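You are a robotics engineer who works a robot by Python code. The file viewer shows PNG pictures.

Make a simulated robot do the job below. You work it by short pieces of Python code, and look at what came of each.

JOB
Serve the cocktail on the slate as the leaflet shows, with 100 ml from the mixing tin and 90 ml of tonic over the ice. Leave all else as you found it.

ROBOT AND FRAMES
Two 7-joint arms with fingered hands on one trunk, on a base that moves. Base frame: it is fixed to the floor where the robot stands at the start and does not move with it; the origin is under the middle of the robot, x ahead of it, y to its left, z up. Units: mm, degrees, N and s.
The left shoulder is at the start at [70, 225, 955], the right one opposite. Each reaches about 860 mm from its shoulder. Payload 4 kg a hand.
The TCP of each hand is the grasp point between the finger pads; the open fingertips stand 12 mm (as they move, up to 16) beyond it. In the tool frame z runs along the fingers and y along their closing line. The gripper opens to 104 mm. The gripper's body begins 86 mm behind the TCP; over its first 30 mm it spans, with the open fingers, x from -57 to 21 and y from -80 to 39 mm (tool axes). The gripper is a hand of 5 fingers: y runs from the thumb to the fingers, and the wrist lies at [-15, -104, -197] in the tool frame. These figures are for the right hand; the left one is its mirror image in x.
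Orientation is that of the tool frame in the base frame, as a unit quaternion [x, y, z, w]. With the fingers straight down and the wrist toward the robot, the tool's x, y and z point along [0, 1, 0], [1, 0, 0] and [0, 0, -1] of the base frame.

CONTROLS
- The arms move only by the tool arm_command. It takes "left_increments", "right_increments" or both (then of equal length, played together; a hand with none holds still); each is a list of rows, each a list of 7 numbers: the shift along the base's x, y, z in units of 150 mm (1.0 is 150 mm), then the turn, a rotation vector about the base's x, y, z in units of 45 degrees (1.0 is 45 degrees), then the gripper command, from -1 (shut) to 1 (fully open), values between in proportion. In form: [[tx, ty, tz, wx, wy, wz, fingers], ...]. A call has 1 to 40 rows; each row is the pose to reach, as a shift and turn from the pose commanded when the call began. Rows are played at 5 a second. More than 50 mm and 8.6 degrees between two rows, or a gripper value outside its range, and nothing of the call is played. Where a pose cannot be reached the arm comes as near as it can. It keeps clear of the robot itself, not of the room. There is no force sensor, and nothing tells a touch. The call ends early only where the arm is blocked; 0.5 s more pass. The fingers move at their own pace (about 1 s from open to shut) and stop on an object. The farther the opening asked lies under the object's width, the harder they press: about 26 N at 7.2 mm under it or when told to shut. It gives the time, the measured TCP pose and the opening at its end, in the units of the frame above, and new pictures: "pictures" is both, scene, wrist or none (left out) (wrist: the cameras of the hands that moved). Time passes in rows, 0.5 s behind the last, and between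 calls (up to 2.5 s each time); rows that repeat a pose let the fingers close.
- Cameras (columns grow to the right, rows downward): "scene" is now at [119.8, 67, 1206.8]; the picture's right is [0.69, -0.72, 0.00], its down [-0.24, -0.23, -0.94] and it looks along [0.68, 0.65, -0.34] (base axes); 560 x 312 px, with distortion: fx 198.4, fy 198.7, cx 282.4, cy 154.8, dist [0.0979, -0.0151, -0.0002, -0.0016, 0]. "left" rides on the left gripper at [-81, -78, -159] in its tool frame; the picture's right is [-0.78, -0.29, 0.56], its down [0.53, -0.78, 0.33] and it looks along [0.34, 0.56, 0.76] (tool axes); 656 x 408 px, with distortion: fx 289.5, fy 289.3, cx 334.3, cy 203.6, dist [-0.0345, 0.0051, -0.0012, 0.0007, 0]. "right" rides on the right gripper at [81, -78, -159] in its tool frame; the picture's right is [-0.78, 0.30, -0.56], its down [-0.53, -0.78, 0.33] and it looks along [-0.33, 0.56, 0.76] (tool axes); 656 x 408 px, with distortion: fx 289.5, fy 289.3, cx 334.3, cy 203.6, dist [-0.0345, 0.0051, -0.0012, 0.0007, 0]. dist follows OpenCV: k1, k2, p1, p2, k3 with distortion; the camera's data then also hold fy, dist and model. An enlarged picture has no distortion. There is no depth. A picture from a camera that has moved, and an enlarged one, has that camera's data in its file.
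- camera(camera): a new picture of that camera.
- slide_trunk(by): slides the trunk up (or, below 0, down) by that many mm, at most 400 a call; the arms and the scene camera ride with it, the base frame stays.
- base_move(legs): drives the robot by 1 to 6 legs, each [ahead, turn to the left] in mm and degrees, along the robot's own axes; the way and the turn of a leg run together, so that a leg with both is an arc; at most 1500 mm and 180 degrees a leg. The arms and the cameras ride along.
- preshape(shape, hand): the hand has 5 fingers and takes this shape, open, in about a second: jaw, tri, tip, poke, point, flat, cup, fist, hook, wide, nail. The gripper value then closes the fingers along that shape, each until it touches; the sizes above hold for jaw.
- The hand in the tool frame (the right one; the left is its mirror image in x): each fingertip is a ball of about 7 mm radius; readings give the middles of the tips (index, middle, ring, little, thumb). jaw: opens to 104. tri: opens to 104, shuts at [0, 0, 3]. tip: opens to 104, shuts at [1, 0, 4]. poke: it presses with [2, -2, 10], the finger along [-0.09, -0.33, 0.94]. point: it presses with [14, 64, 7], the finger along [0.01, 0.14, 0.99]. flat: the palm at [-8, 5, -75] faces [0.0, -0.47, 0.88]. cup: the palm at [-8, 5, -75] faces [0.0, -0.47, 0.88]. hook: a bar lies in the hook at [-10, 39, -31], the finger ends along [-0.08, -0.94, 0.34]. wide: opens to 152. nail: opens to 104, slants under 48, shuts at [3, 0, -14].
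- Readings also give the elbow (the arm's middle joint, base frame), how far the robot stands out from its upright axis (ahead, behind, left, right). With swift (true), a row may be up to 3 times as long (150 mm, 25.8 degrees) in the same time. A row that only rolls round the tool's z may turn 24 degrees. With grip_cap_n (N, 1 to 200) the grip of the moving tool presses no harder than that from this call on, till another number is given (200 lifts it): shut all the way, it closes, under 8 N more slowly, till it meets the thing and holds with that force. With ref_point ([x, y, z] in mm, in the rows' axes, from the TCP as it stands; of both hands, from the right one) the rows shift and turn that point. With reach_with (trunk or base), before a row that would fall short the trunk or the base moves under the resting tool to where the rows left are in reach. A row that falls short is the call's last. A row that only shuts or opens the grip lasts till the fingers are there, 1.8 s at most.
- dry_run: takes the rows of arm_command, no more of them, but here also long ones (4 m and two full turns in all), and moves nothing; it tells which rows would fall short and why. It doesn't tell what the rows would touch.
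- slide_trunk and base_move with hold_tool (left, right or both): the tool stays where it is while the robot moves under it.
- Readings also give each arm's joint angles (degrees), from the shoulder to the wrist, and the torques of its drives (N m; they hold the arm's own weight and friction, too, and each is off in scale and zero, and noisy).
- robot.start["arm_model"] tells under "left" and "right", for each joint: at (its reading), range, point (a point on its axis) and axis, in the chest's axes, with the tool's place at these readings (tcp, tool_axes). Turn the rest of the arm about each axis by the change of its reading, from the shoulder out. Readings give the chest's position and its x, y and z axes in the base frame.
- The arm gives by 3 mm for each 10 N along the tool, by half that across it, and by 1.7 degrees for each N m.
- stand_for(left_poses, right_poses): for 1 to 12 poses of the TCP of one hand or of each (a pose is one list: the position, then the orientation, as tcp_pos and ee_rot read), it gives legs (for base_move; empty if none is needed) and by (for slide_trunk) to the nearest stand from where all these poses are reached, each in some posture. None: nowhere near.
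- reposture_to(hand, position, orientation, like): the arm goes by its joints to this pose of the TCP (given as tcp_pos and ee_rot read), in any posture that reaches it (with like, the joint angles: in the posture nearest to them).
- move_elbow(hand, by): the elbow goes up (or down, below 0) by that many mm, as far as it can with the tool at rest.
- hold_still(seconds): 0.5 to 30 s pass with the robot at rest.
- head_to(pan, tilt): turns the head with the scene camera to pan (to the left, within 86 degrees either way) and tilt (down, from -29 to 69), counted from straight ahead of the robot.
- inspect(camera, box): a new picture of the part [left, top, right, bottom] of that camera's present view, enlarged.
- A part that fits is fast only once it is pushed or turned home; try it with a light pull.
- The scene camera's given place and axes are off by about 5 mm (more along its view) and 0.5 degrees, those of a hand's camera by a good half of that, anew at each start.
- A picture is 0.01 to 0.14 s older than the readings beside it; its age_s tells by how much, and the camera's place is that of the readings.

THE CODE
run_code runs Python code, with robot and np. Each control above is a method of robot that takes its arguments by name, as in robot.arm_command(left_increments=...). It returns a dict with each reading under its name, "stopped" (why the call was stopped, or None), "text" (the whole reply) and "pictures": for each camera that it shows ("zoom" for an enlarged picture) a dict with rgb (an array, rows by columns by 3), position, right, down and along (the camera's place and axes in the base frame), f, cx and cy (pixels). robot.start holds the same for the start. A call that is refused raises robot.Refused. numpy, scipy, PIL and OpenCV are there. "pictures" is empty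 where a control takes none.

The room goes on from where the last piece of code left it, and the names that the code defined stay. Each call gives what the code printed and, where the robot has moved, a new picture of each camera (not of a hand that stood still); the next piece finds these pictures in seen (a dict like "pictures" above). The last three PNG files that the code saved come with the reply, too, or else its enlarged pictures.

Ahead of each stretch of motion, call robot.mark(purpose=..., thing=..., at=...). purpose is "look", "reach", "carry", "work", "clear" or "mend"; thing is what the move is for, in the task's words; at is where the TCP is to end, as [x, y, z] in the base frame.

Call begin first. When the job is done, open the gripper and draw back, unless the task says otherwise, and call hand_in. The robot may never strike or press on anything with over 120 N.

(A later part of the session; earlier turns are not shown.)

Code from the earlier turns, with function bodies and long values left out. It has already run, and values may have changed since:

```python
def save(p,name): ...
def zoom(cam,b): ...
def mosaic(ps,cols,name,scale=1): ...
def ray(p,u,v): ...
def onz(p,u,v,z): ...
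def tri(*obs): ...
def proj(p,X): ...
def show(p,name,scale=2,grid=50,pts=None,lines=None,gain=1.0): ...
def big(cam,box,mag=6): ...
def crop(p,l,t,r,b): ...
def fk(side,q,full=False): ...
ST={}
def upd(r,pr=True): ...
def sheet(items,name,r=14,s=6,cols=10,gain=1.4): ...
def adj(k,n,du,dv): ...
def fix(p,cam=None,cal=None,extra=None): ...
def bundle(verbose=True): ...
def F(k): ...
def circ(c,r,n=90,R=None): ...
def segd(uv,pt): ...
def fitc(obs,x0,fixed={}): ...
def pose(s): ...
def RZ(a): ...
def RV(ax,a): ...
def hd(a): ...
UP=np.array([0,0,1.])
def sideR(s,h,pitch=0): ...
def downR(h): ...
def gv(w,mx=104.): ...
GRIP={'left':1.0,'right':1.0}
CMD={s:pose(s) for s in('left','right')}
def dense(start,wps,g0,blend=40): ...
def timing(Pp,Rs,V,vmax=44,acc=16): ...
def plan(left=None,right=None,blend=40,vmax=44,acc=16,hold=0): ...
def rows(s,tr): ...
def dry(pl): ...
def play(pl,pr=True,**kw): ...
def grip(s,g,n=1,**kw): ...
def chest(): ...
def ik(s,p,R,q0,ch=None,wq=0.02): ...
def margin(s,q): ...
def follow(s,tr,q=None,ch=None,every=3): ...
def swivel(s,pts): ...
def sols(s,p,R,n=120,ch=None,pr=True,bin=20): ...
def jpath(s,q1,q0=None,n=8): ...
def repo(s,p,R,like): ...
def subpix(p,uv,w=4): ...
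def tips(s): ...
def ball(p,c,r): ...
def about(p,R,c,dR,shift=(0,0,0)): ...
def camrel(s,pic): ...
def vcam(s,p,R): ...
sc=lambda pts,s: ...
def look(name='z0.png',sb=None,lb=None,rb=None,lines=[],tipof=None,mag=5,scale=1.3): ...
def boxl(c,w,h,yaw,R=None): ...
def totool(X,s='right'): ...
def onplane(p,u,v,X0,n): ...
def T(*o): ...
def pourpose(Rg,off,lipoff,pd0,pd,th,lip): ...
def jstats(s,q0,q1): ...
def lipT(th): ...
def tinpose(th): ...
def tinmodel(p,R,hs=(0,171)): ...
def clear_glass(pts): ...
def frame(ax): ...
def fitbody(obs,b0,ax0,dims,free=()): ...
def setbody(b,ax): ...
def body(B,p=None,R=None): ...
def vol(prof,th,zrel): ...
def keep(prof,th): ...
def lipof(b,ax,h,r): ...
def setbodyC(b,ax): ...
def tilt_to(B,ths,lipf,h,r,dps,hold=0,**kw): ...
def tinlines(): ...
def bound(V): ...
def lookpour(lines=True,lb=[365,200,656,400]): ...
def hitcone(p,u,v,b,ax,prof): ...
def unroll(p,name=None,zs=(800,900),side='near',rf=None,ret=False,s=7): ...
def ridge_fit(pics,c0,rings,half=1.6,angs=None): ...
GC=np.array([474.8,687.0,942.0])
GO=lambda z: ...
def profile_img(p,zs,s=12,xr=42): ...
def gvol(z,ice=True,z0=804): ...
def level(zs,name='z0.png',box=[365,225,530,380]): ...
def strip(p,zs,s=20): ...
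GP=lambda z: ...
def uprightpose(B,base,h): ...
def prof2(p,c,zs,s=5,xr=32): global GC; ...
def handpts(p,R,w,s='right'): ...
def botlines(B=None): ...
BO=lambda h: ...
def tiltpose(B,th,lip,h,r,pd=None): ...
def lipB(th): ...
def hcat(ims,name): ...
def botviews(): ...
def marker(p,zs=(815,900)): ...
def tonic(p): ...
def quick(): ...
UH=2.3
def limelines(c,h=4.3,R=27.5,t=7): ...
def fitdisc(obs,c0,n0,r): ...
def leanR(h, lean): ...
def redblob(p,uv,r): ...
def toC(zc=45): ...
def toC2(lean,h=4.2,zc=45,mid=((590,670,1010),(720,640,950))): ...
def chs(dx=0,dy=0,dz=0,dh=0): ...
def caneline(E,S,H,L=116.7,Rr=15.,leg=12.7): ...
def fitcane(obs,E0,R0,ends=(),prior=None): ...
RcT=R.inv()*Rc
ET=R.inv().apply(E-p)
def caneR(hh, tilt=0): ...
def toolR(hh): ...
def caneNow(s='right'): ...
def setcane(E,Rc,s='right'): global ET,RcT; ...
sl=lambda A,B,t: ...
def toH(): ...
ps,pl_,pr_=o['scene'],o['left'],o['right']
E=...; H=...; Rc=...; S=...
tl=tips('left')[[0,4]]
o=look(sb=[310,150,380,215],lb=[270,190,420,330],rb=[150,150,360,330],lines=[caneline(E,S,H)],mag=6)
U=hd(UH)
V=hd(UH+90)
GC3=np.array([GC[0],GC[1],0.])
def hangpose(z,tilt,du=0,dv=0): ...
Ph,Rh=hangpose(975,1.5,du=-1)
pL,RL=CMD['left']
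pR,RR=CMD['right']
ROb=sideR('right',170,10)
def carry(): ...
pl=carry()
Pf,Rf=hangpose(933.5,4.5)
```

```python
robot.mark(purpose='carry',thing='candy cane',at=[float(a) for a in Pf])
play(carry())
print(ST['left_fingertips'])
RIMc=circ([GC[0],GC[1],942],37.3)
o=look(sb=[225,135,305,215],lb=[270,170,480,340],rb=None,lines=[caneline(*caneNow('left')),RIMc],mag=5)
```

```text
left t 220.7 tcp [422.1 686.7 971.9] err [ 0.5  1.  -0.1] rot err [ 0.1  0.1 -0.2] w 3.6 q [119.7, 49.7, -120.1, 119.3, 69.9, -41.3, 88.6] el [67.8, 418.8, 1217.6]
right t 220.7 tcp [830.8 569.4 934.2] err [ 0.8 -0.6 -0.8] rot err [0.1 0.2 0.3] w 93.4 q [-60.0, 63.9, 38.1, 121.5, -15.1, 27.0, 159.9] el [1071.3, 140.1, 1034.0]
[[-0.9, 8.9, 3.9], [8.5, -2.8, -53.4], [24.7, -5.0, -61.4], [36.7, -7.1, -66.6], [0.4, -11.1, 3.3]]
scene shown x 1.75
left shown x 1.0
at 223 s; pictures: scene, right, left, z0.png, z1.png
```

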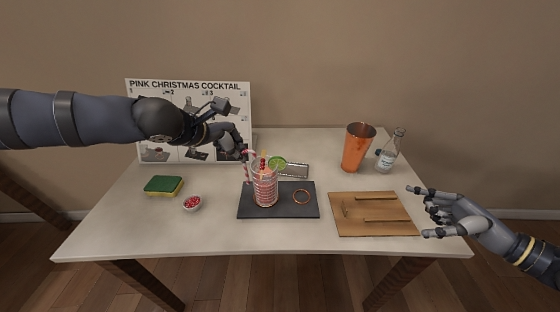

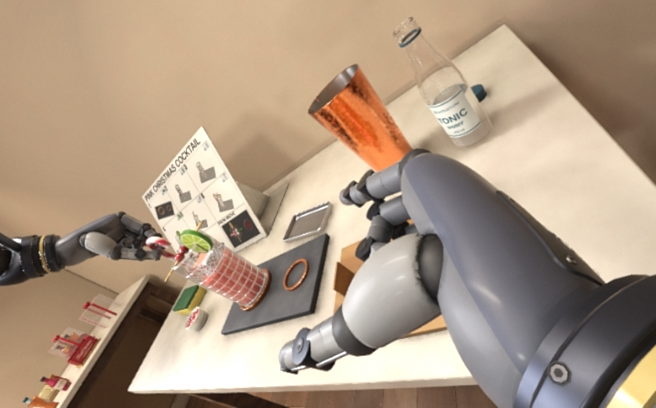

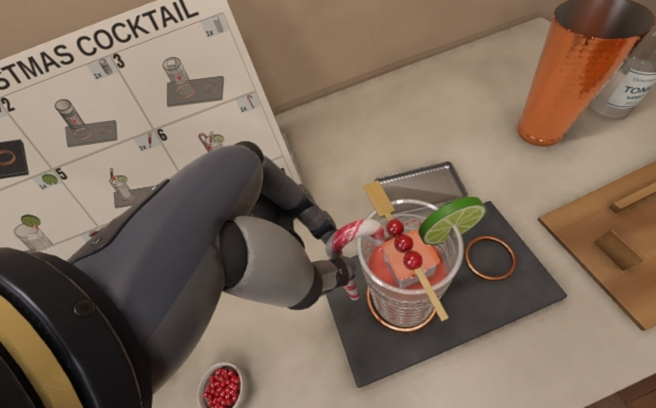

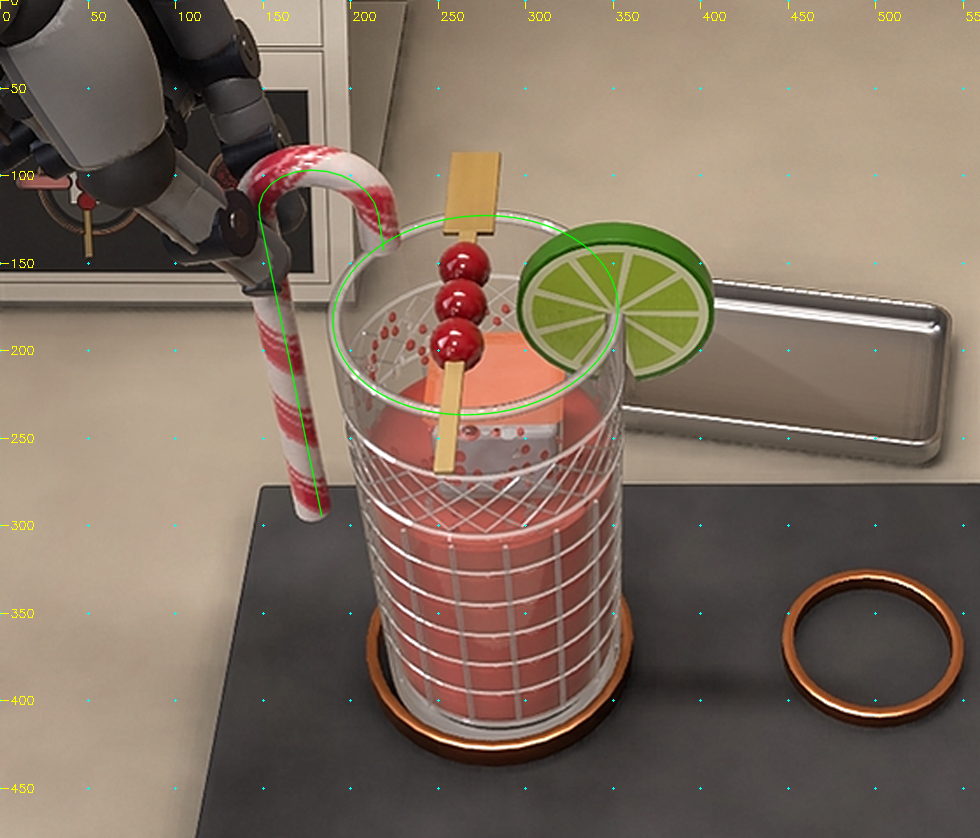

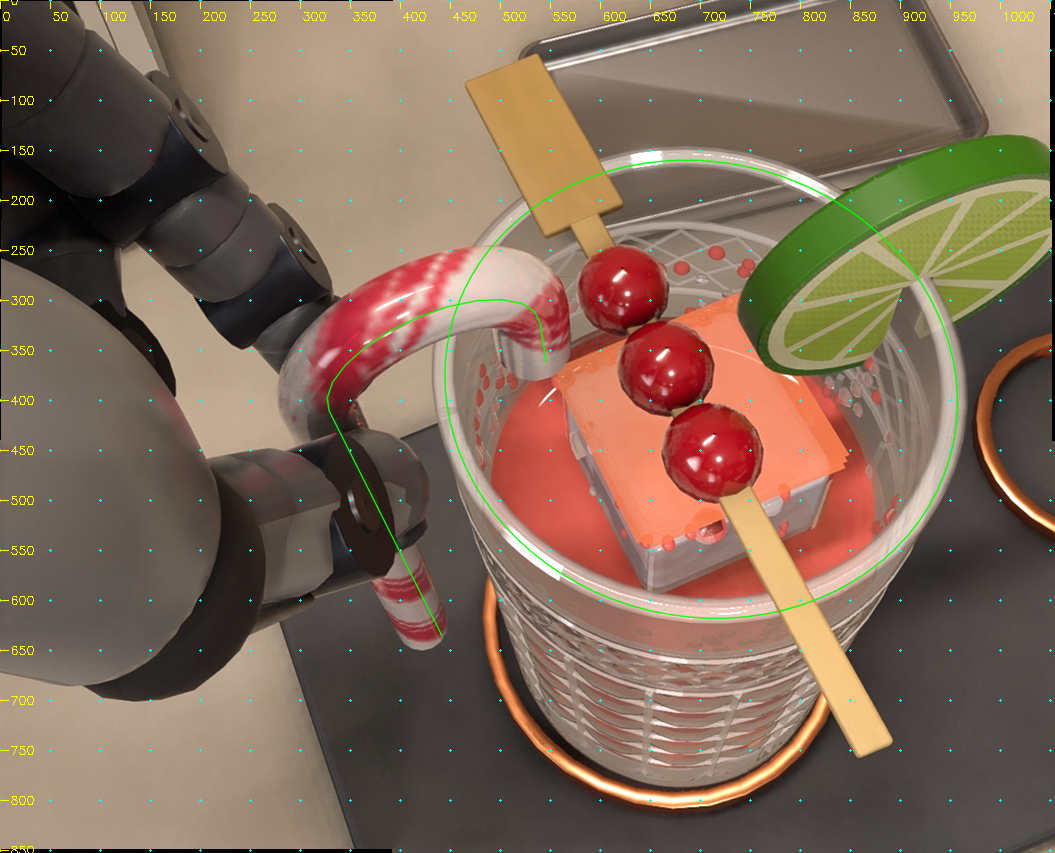

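```python
ps,pl_=o['scene'],o['left']
print('ice corner',T((ps,(559,422),1.75),(pl_,(830,472),1.0)))
print('berry',T((ps,(461,301),1.75),(pl_,(666,368),1.0)))
pr_=fix(big('right',[130,215,230,315],6));show(pr_,'z2.png',1.5,50,lines=[caneline(*caneNow('left')),RIMc])
E,S,H,Rc=fitcane([(ps,[(295,420),(278,335),(268,185),(310,165),(355,180),(378,215)],1.75),(pl_,[(402,580),(345,360),(410,305),(480,283)],1.0)],caneNow('left')[0],pose('left')[1]*RcT,ends=[(ps,(313,508),1.75,0),(ps,(382,238),1.75,-1),(pl_,(421,626),1.0,0),(pl_,(535,348),1.0,-1)])
print(E,S.round(3).tolist(),H.round(3).tolist());setcane(E,Rc,'left')
c=E+S*116.7+H*15-GC3;print('arc centre u,v,z',c@U,c@V,c[2])
Pf,Rf=hangpose(933.5,4.5);print(Pf,np.degrees((Rf*CMD['left'][1].inv()).as_rotvec()))
```

```text
ice corner (array([495.5, 674.8, 911.5]), [1.3, 1.3])
berry (array([471. , 687.5, 944.5]), [0.1, 0.1])
rms 0.34
[421.9 688.7 858.6] [-0.002, -0.025, 1.0] [0.99, 0.137, 0.005]
in tool: S [-0.43, -0.02, -0.9] H [-0.9, 0.14, 0.42] pinch off [ 0.4 -0.8 -0.2] s 113.3
arc centre u,v,z -38.24222593301091 2.383983668981685 975.3128780518916
[423.4 685.7 929. ] [-0.9 -4.2 -5.8]
at 225 s; pictures: z2.png
```

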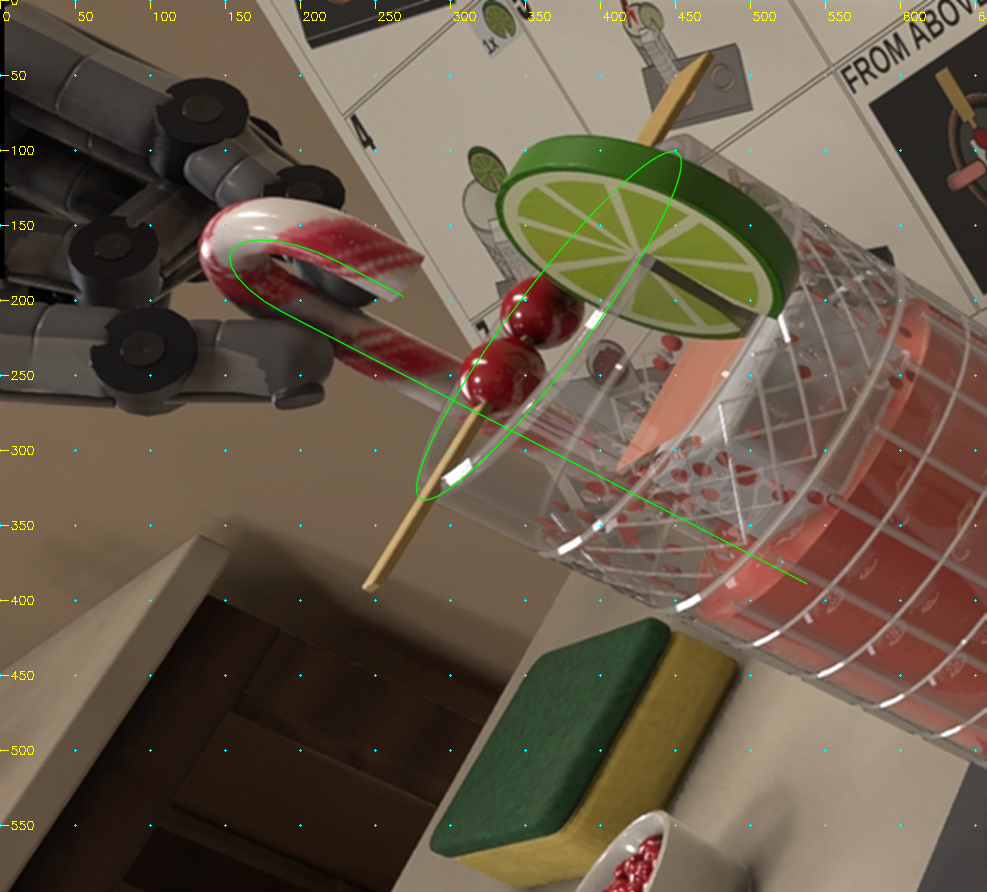

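```python
P1,R1=hangpose(958,2.5,du=-0.5,dv=-0.5);Pf,Rf=hangpose(934.5,4.5,du=0,dv=-0.5)
pl=plan(left=[(P1,R1,-1,0.4),(Pf,Rf,-1,0.25)],blend=8);r=dry(pl)
if 'every row' in r['text']: play(pl)
o=look(sb=[225,140,305,215],lb=[270,170,500,340],rb=[140,220,250,320],lines=[caneline(*caneNow('left')),RIMc],mag=5)
```

```text
{'left': 5} every row is in reach
left fingertips at the last pose, as now bent (base frame): [[427.0, 694.0, 927.0], [390.0, 686.0, 973.0], [371.0, 686.0, 971.0], [358.0, 685.0, 970.0], [424.0, 674.0, 928.0]]
left t 228.2 tcp [424.3 685.2 930.6] err [0.9 0.  0.6] rot err [-0.   0.   0.3] w 3.6 q [113.0, 51.6, -121.9, 117.0, 69.5, -31.1, 81.8] el [65.2, 419.6, 1188.2]
scene shown x 2.0
left shown x 1.0
right shown x 1.75
at 231 s; pictures: scene, left, z0.png, z1.png, z2.png
```

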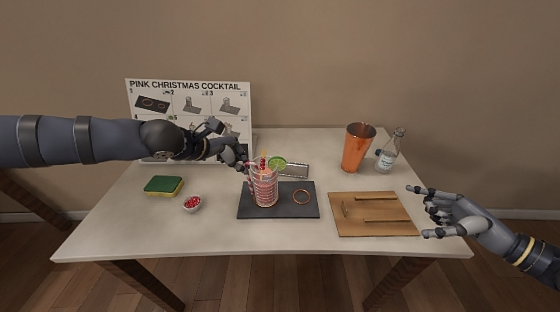

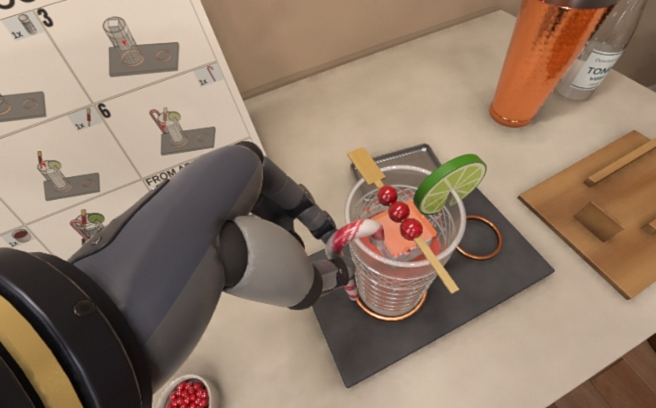

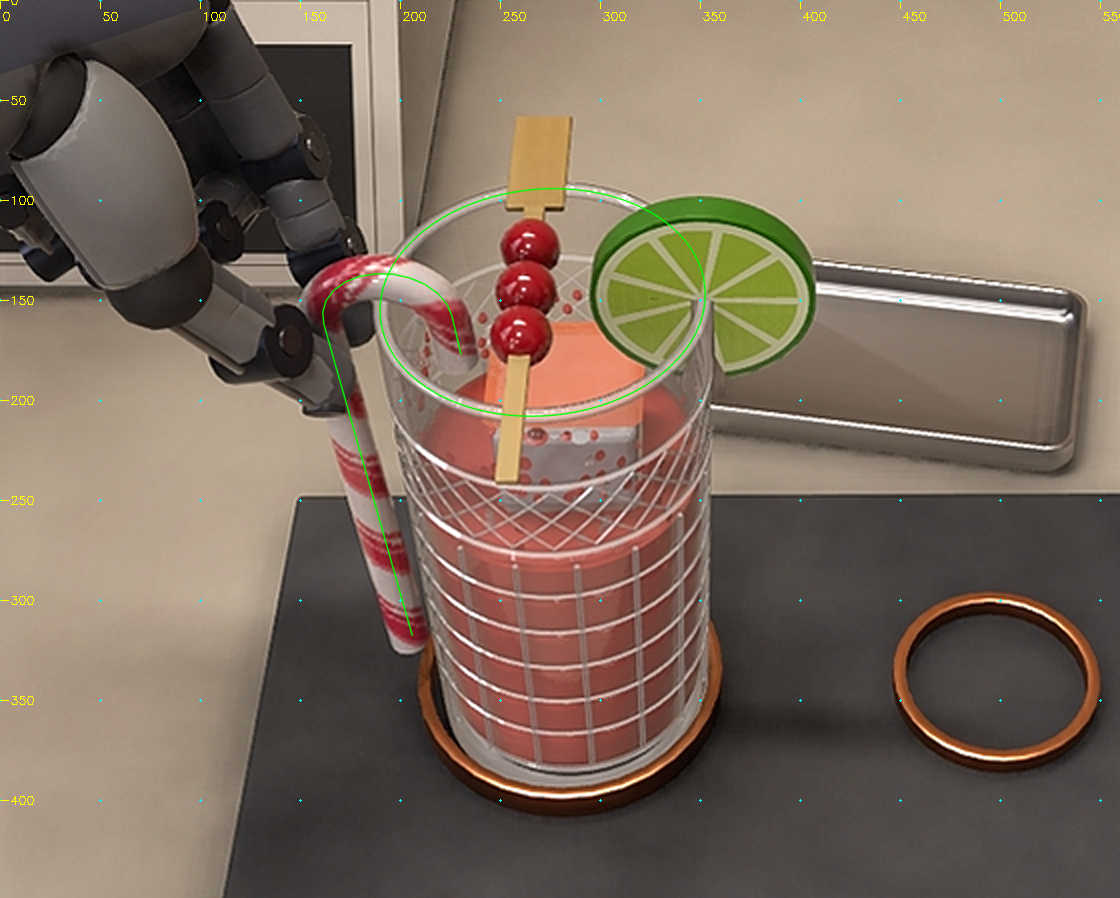

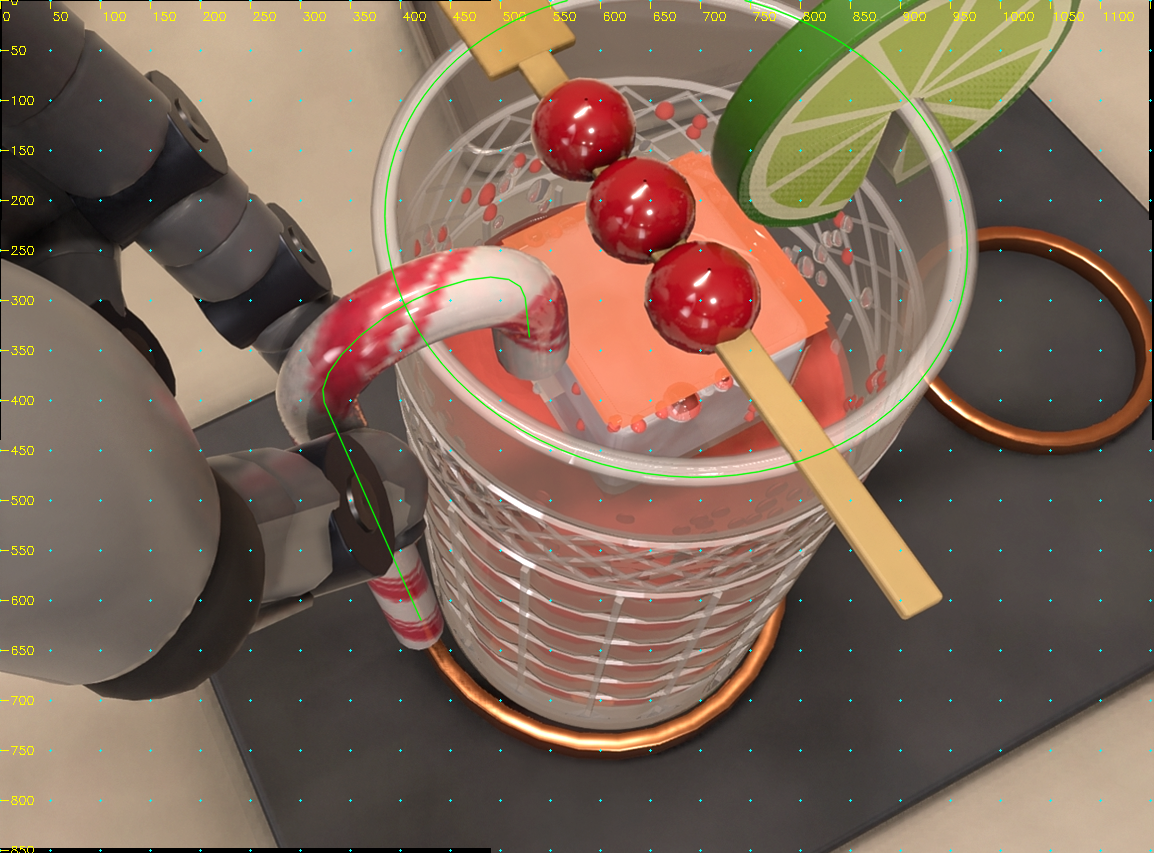

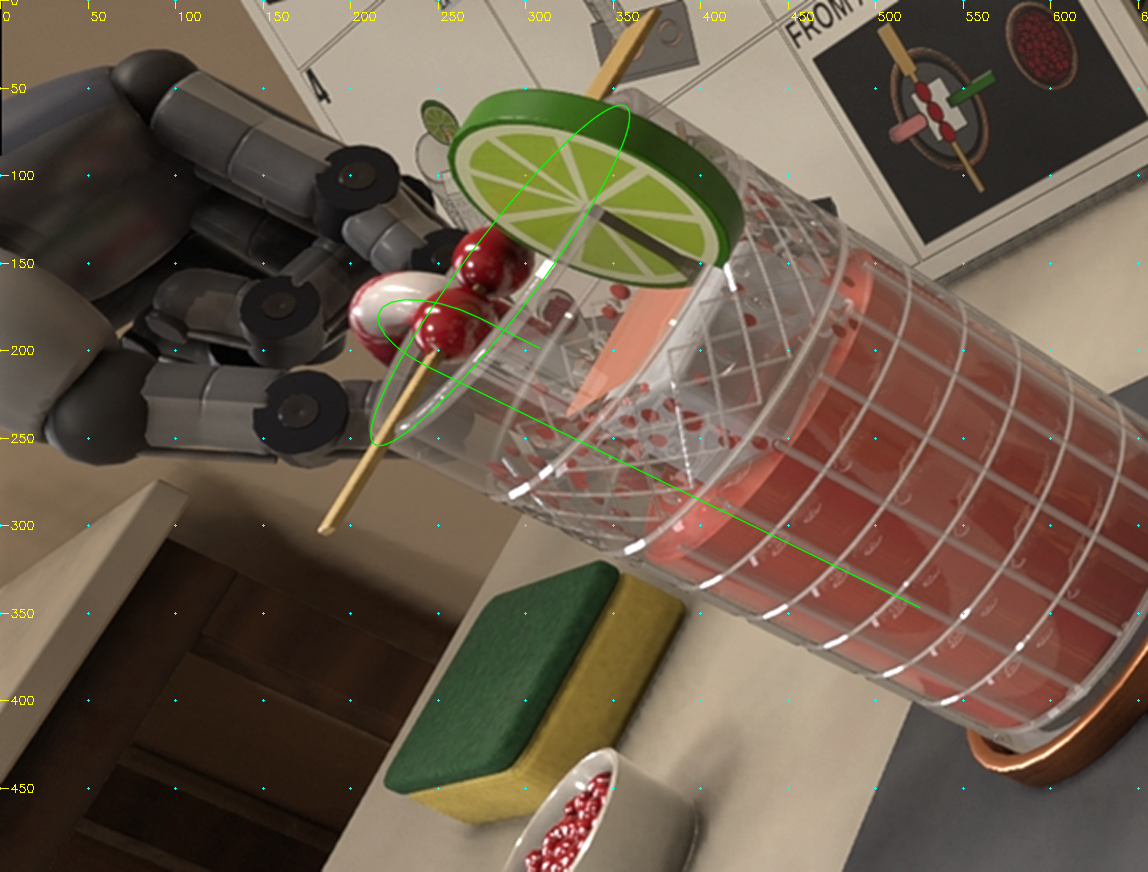

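```python
pL,RL=CMD['left'];p2=pL+[-0.3,0,-2.2]
play({'left':[(pL+[-0.15,0,-1.2],RL,-1),(p2,RL,-1),(p2,RL,-1)]},pr=False)
robot.mark(purpose='clear',thing='candy cane',at=[float(a) for a in p2])
play({'left':[(p2,RL,gv(w)) for w in (8,14,22,28,28)]})
o=look(sb=[225,140,305,215],lb=[270,170,500,340],lines=[caneline(*caneNow('left'))],mag=5)
```

```text
left t 241.1 tcp [423.3 685.  928.7] err [ 0.2 -0.2  0.9] rot err [-0.   0.   0.3] w 28.6 q [112.8, 51.6, -121.9, 116.8, 69.3, -31.0, 81.8] el [59.3, 424.7, 1191.9]
scene shown x 2.0
left shown x 1.0
at 243 s; pictures: scene, left, z0.png, z1.png
```

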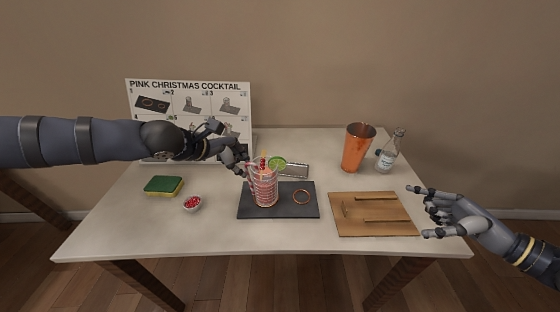

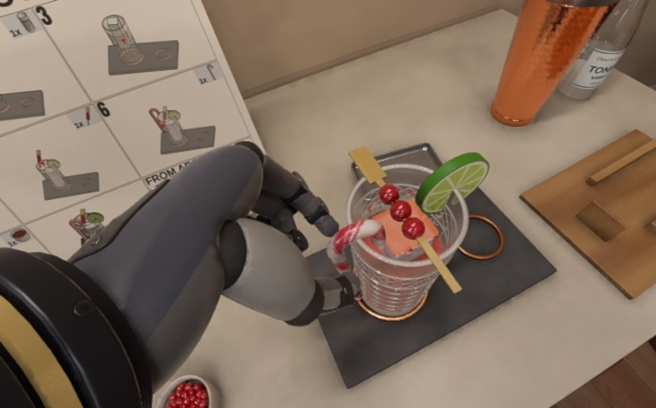

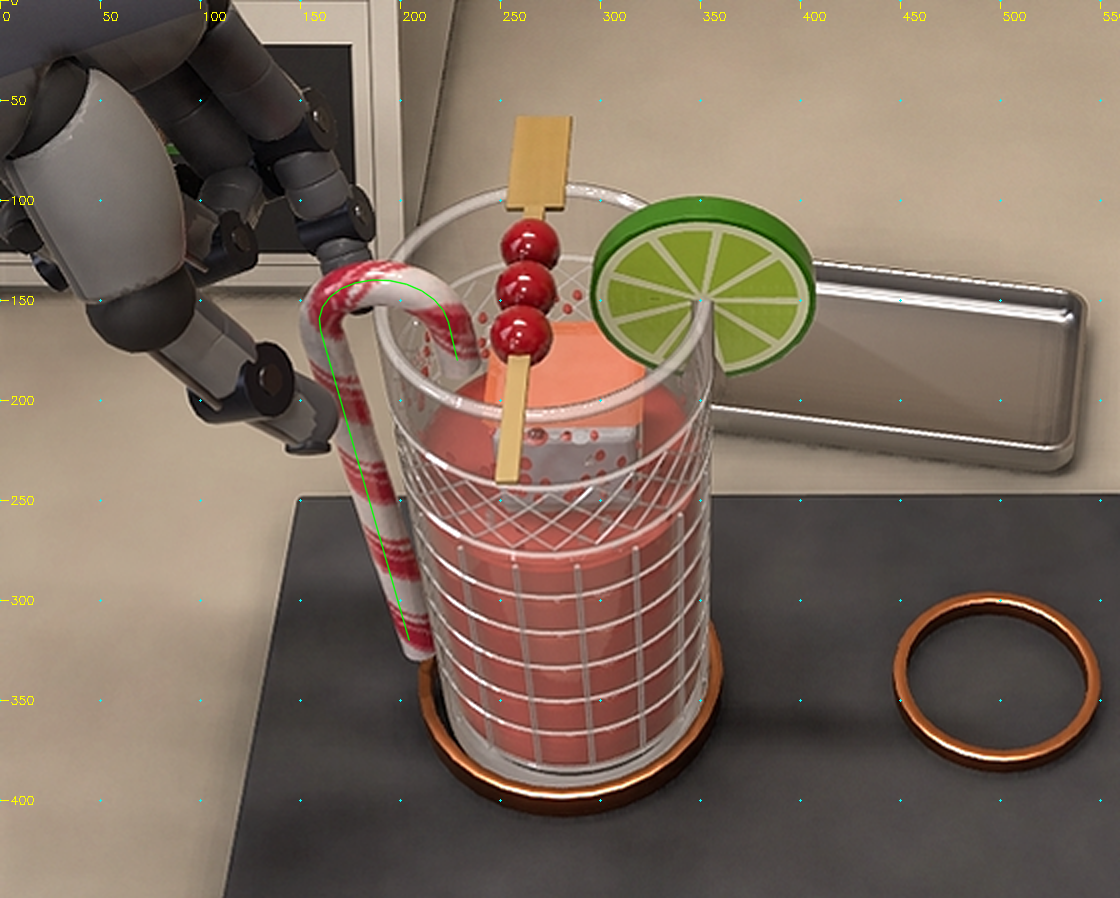

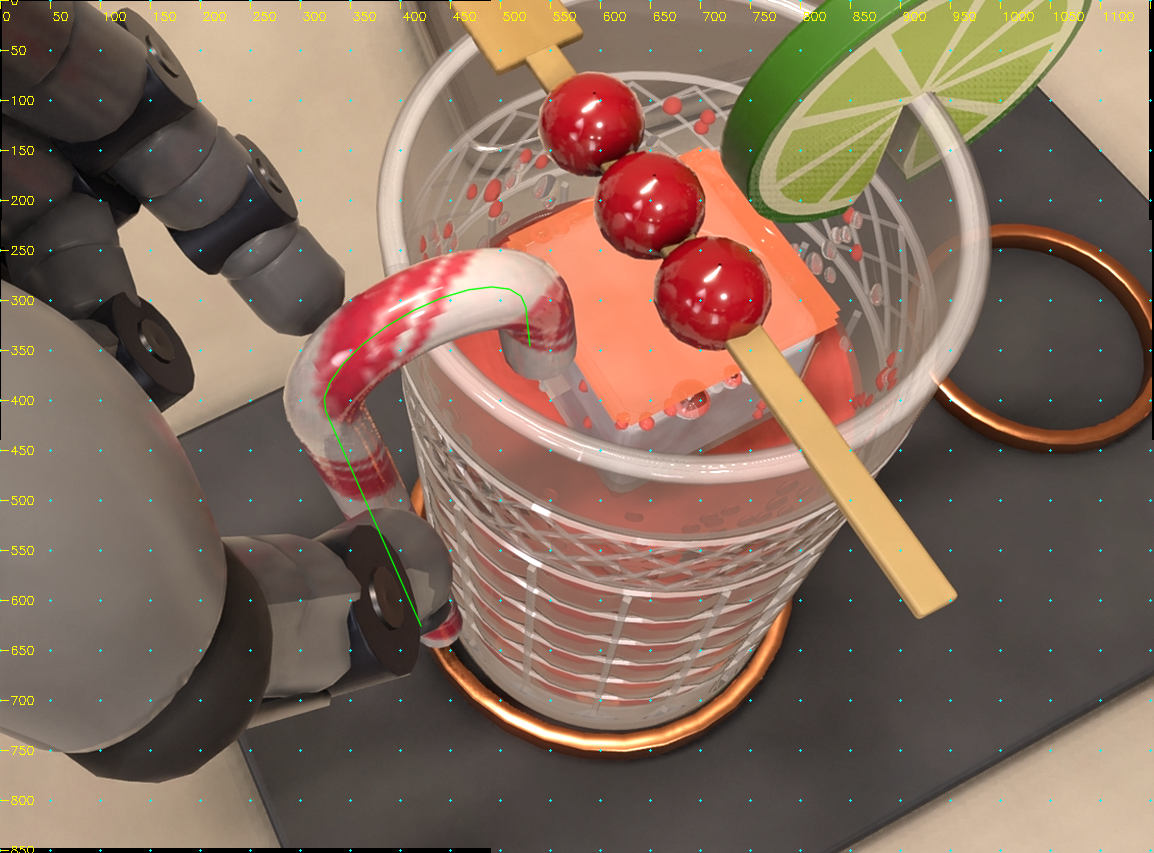

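```python
DC=np.array([250.5,657.3,809]);SR=np.array([587.5,692,797])
L=[circ(DC,26),circ([DC[0],DC[1],781],22),circ(SR,26.3)]
o=look(sb=[170,185,215,220],lb=[150,355,230,408],rb=[175,295,220,345],lines=L,mag=6)
od=o
```

```text
scene shown x 2.0
left shown x 1.75
right shown x 1.75
at 246 s; pictures: z0.png, z1.png, z2.png
```

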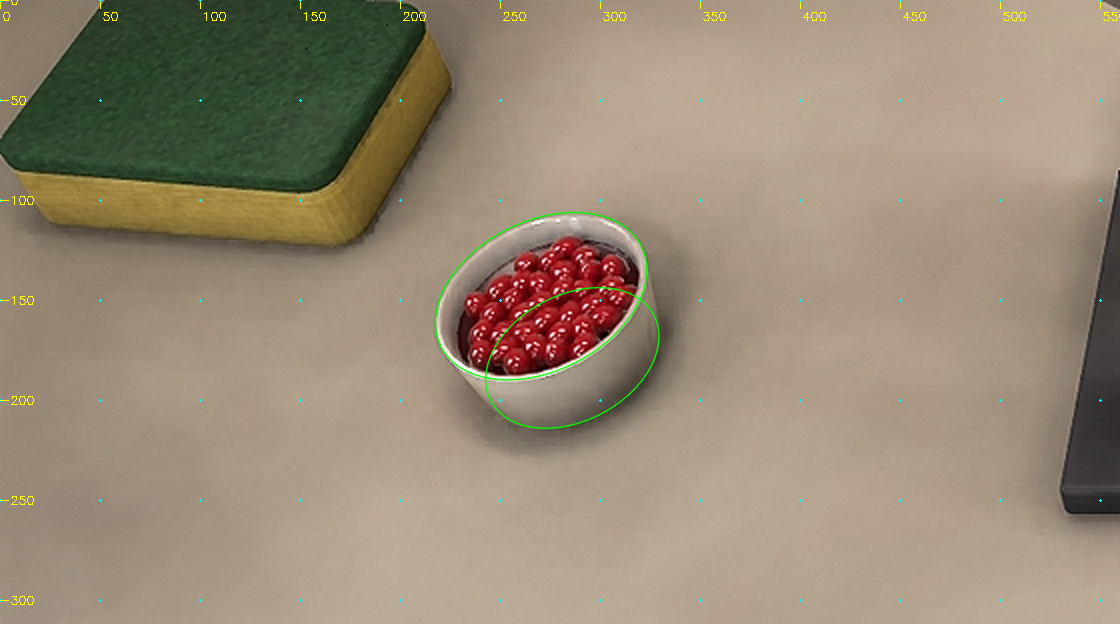

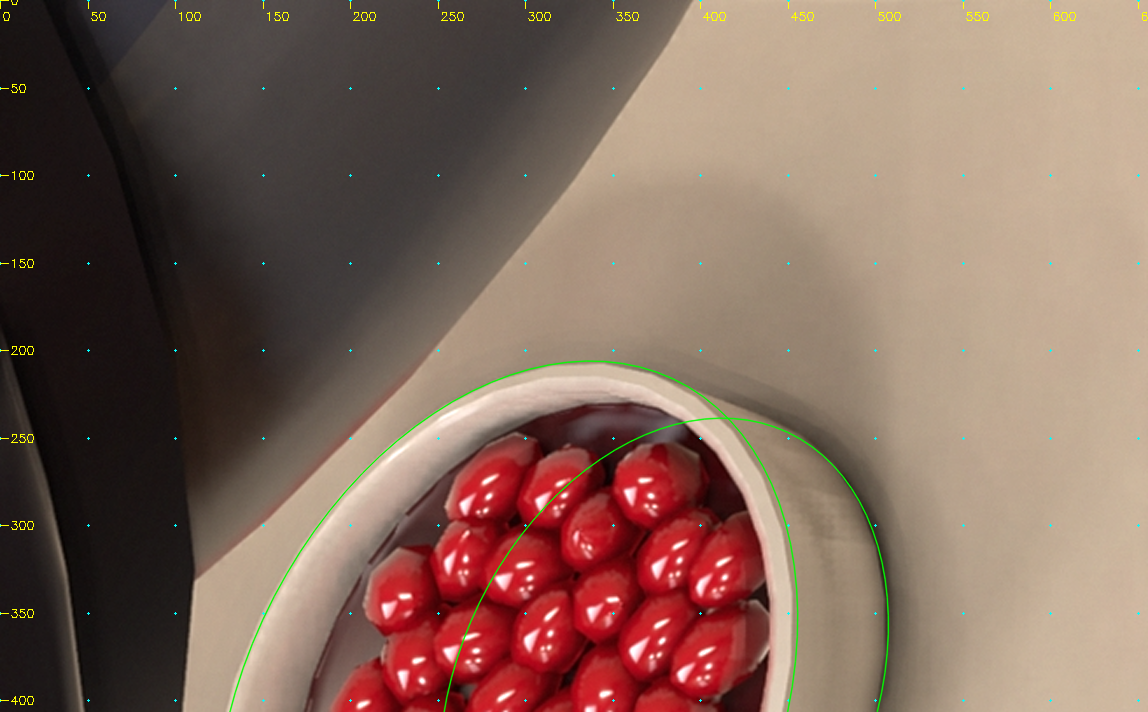

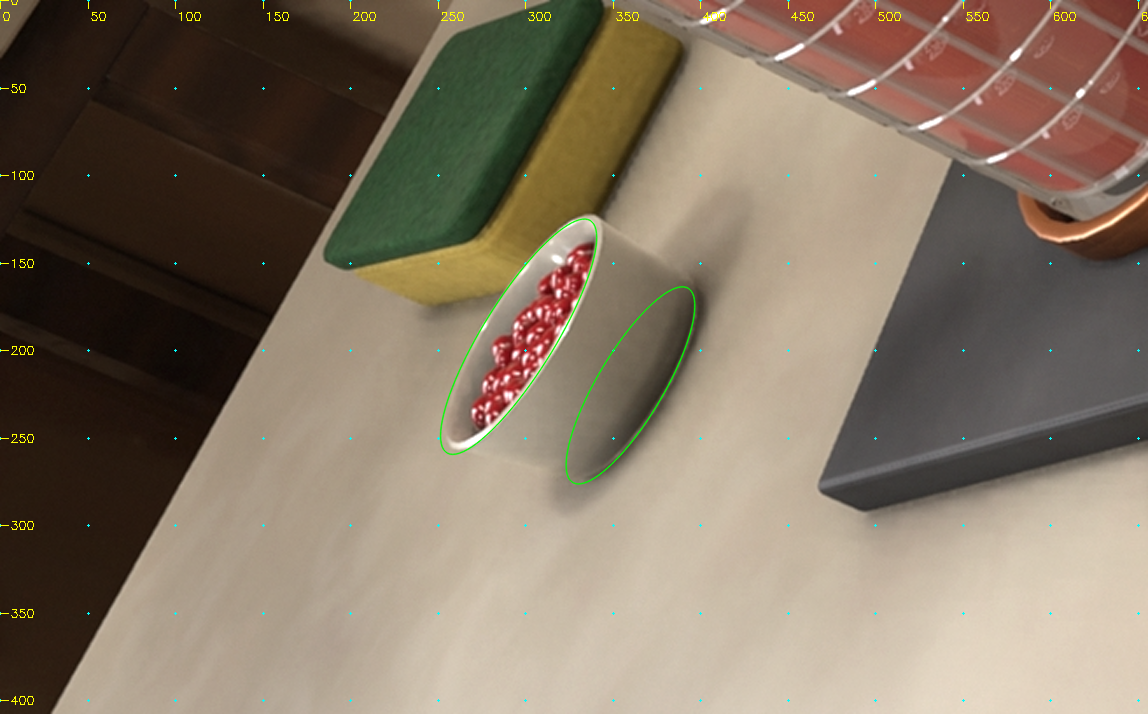

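```python
L=[circ([SR[0],SR[1],798.5],26.3),circ([SR[0],SR[1],791.6],24.5),circ([SR[0],SR[1],791.6],28.1)]
o=look(sb=[280,180,325,215],lb=[445,200,520,275],rb=[270,245,325,300],lines=L,mag=6)
orr=o
```

```text
scene shown x 2.0
left shown x 1.75
right shown x 1.75
at 250 s; pictures: z0.png, z1.png, z2.png
```

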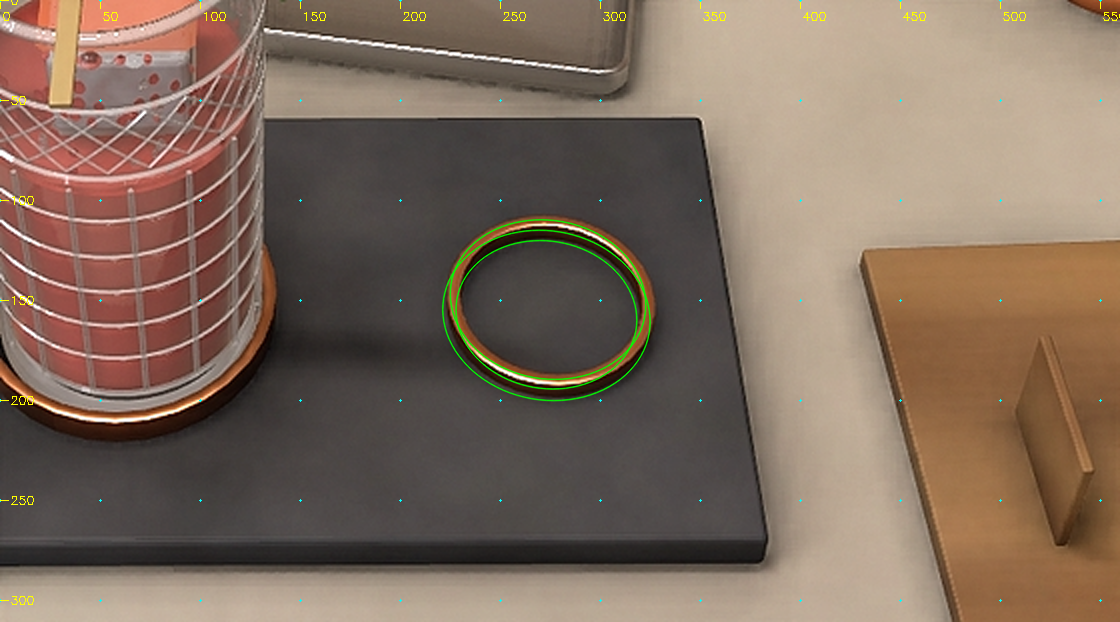

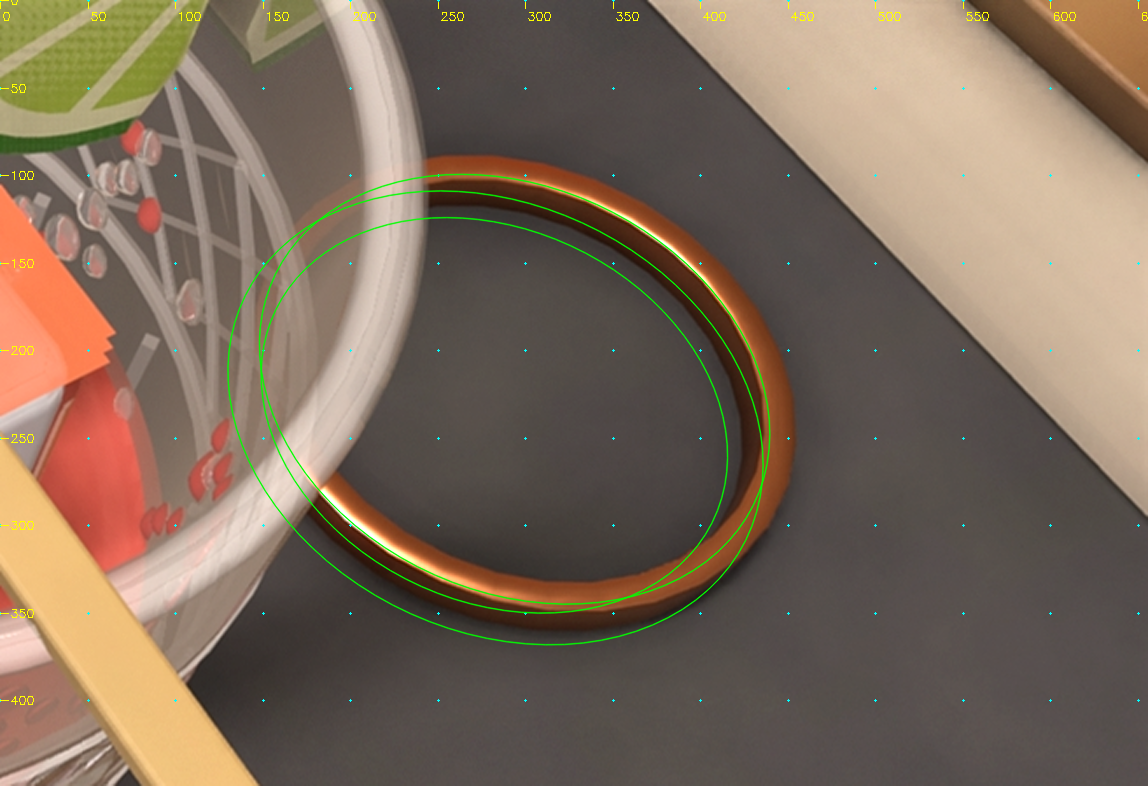

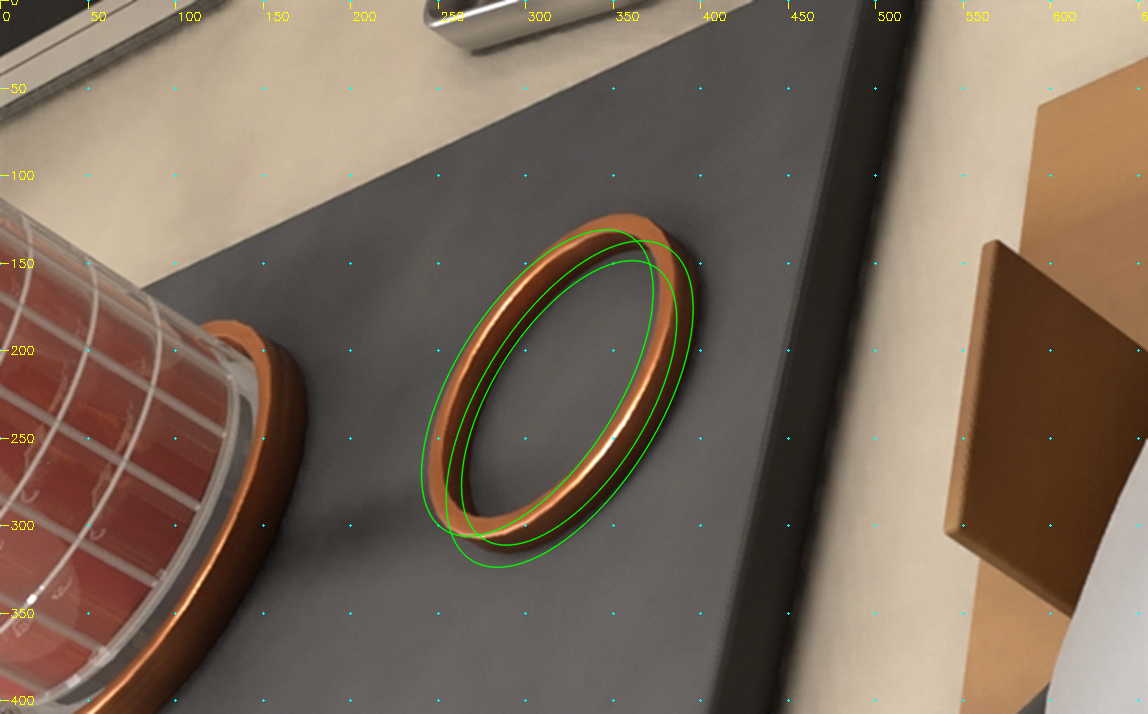

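```python
SR=np.array([588.6,692.8,791.6]);DB=np.array([250.5,657.3,781.])
RD=RV(hd(90),15)*downR(90);print(RD.as_matrix().T.round(2).tolist())
OFF=np.array([2.1,0,22.]);PD=DB+OFF;PR=SR+OFF
pL,RL=CMD['left'];zt=RL.apply([0,0,1])
WA=[(pL-U*22-zt*14,None,gv(30),0.5),(pL-U*75+[0,-8,10],sl(RL,RD,0.2),gv(50)),(PD+[8,0,75],RD,gv(80)),(PD+[0,0,48],RD,gv(90),0.7)]
WB=[(PD,RD,gv(70),0.5)]
WC=[(PD+[0,0,30],RD,-1,0.5),((350,585,848),RD,-1,0.7),((420,552,850),RD,-1,0.7),((560,552,850),RD,-1,0.7),((PR[0]+14,620,848),RD,-1,0.7),(PR+[0,0,22],RD,-1,0.45)]
pl=plan(left=WA,blend=20);dry(pl)
pl=plan(left=WA+WB+WC+[(PR,RD,-1)],blend=25);dry(pl)
# clearance of a boxy left hand to glass, lime, pick, cane
HB=np.array([[x,y,z] for x in(-24,0,30,58) for y,z in((38,5),(52,-20),(68,-40),(60,-65),(39,-86),(10,-116),(-30,-116),(-80,-100),(0,-60),(-30,-60))]+[[x,y,z] for x in(-12,12) for y,z in((-40,5),(-55,-30),(-68,-60))])
HB=np.vstack([HB]+[np.array([15,-104,-197])*t+np.array([15,-35,-105])*(1-t)+42*np.array([np.cos(a),0.8*np.sin(a),-0.6*np.sin(a)]) for t in(0,0.33,0.66,1) for a in np.arange(12)*np.pi/6]+[np.array([-81,-78,-159])+d for d in np.vstack([np.eye(3),-np.eye(3)])*22])
OB=np.vstack([circ([GC[0],GC[1],z],39,36) for z in range(800,945,12)]+[circ([512,689,942],26,36,np.array([[1,0,0],[0,0,1],[0,1,0.]])),np.linspace([472,629,943],[468,749,943],25),caneline(*caneNow('left'))])
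from scipy.spatial import cKDTree
KD=cKDTree(OB)
print([int(KD.query(p+R.apply(HB))[0].min()) for p,R,g in pl['left']])
```

```text
[[-0.97, 0.0, 0.26], [0.0, 1.0, -0.0], [-0.26, 0.0, -0.97]]
{'left': 11} every row is in reach
left fingertips at the last pose, as now bent (base frame): [[252.0, 678.0, 847.0], [257.0, 653.0, 900.0], [243.0, 650.0, 912.0], [234.0, 649.0, 920.0], [251.0, 635.0, 848.0]]
{'left': 30} every row is in reach
left fingertips at the last pose, as now bent (base frame): [[590.0, 714.0, 810.0], [595.0, 689.0, 862.0], [581.0, 686.0, 874.0], [572.0, 685.0, 883.0], [589.0, 671.0, 811.0]]
[11, 25, 44, 63, 82, 102, 114, 106, 97, 93, 92, 89, 81, 64, 51, 41, 31, 28, 28, 28, 26, 32, 31, 32, 26, 28, 27, 27, 30, 30]
at 252 s; pictures: scene
```

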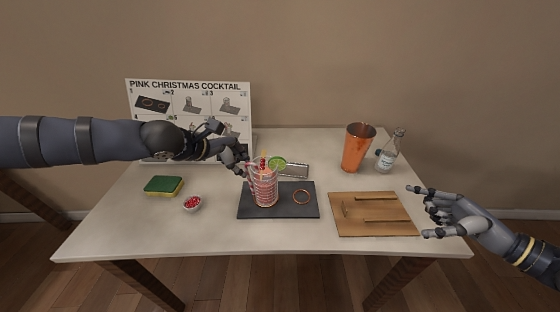

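```python
robot.mark(purpose='reach',thing='dish of pomegranate seeds',at=[float(a) for a in PD])
play(plan(left=WA,blend=20))
r=robot.preshape(shape='tri',hand='left');upd(r,False);GRIP['left']=1.0;print(ST['left_fingertips'],ST['left_gripper_width'])
DL=lambda b:[circ(b+[0,0,27.6],26),circ(b,22)]
o=look(sb=[150,160,240,225],lb=[230,170,440,390],lines=DL(DB),tipof='left',mag=4)
```

```text
left t 255.3 tcp [251.9 654.8 850.1] err [-0.7 -2.5 -0.9] rot err [0.1 0.2 0.2] w 94.2 q [107.8, 57.2, -125.0, 124.4, 44.2, -68.6, 74.4] el [42.6, 402.7, 1159.8]
[[-8.1, 57.7, 2.8], [9.7, 53.1, 4.8], [24.5, -7.1, -55.5], [36.3, -8.1, -61.9], [-0.4, -58.7, 1.7]] 97.1
scene shown x 2.0
left shown x 1.0
at 258 s; pictures: scene, left, z0.png, z1.png
```

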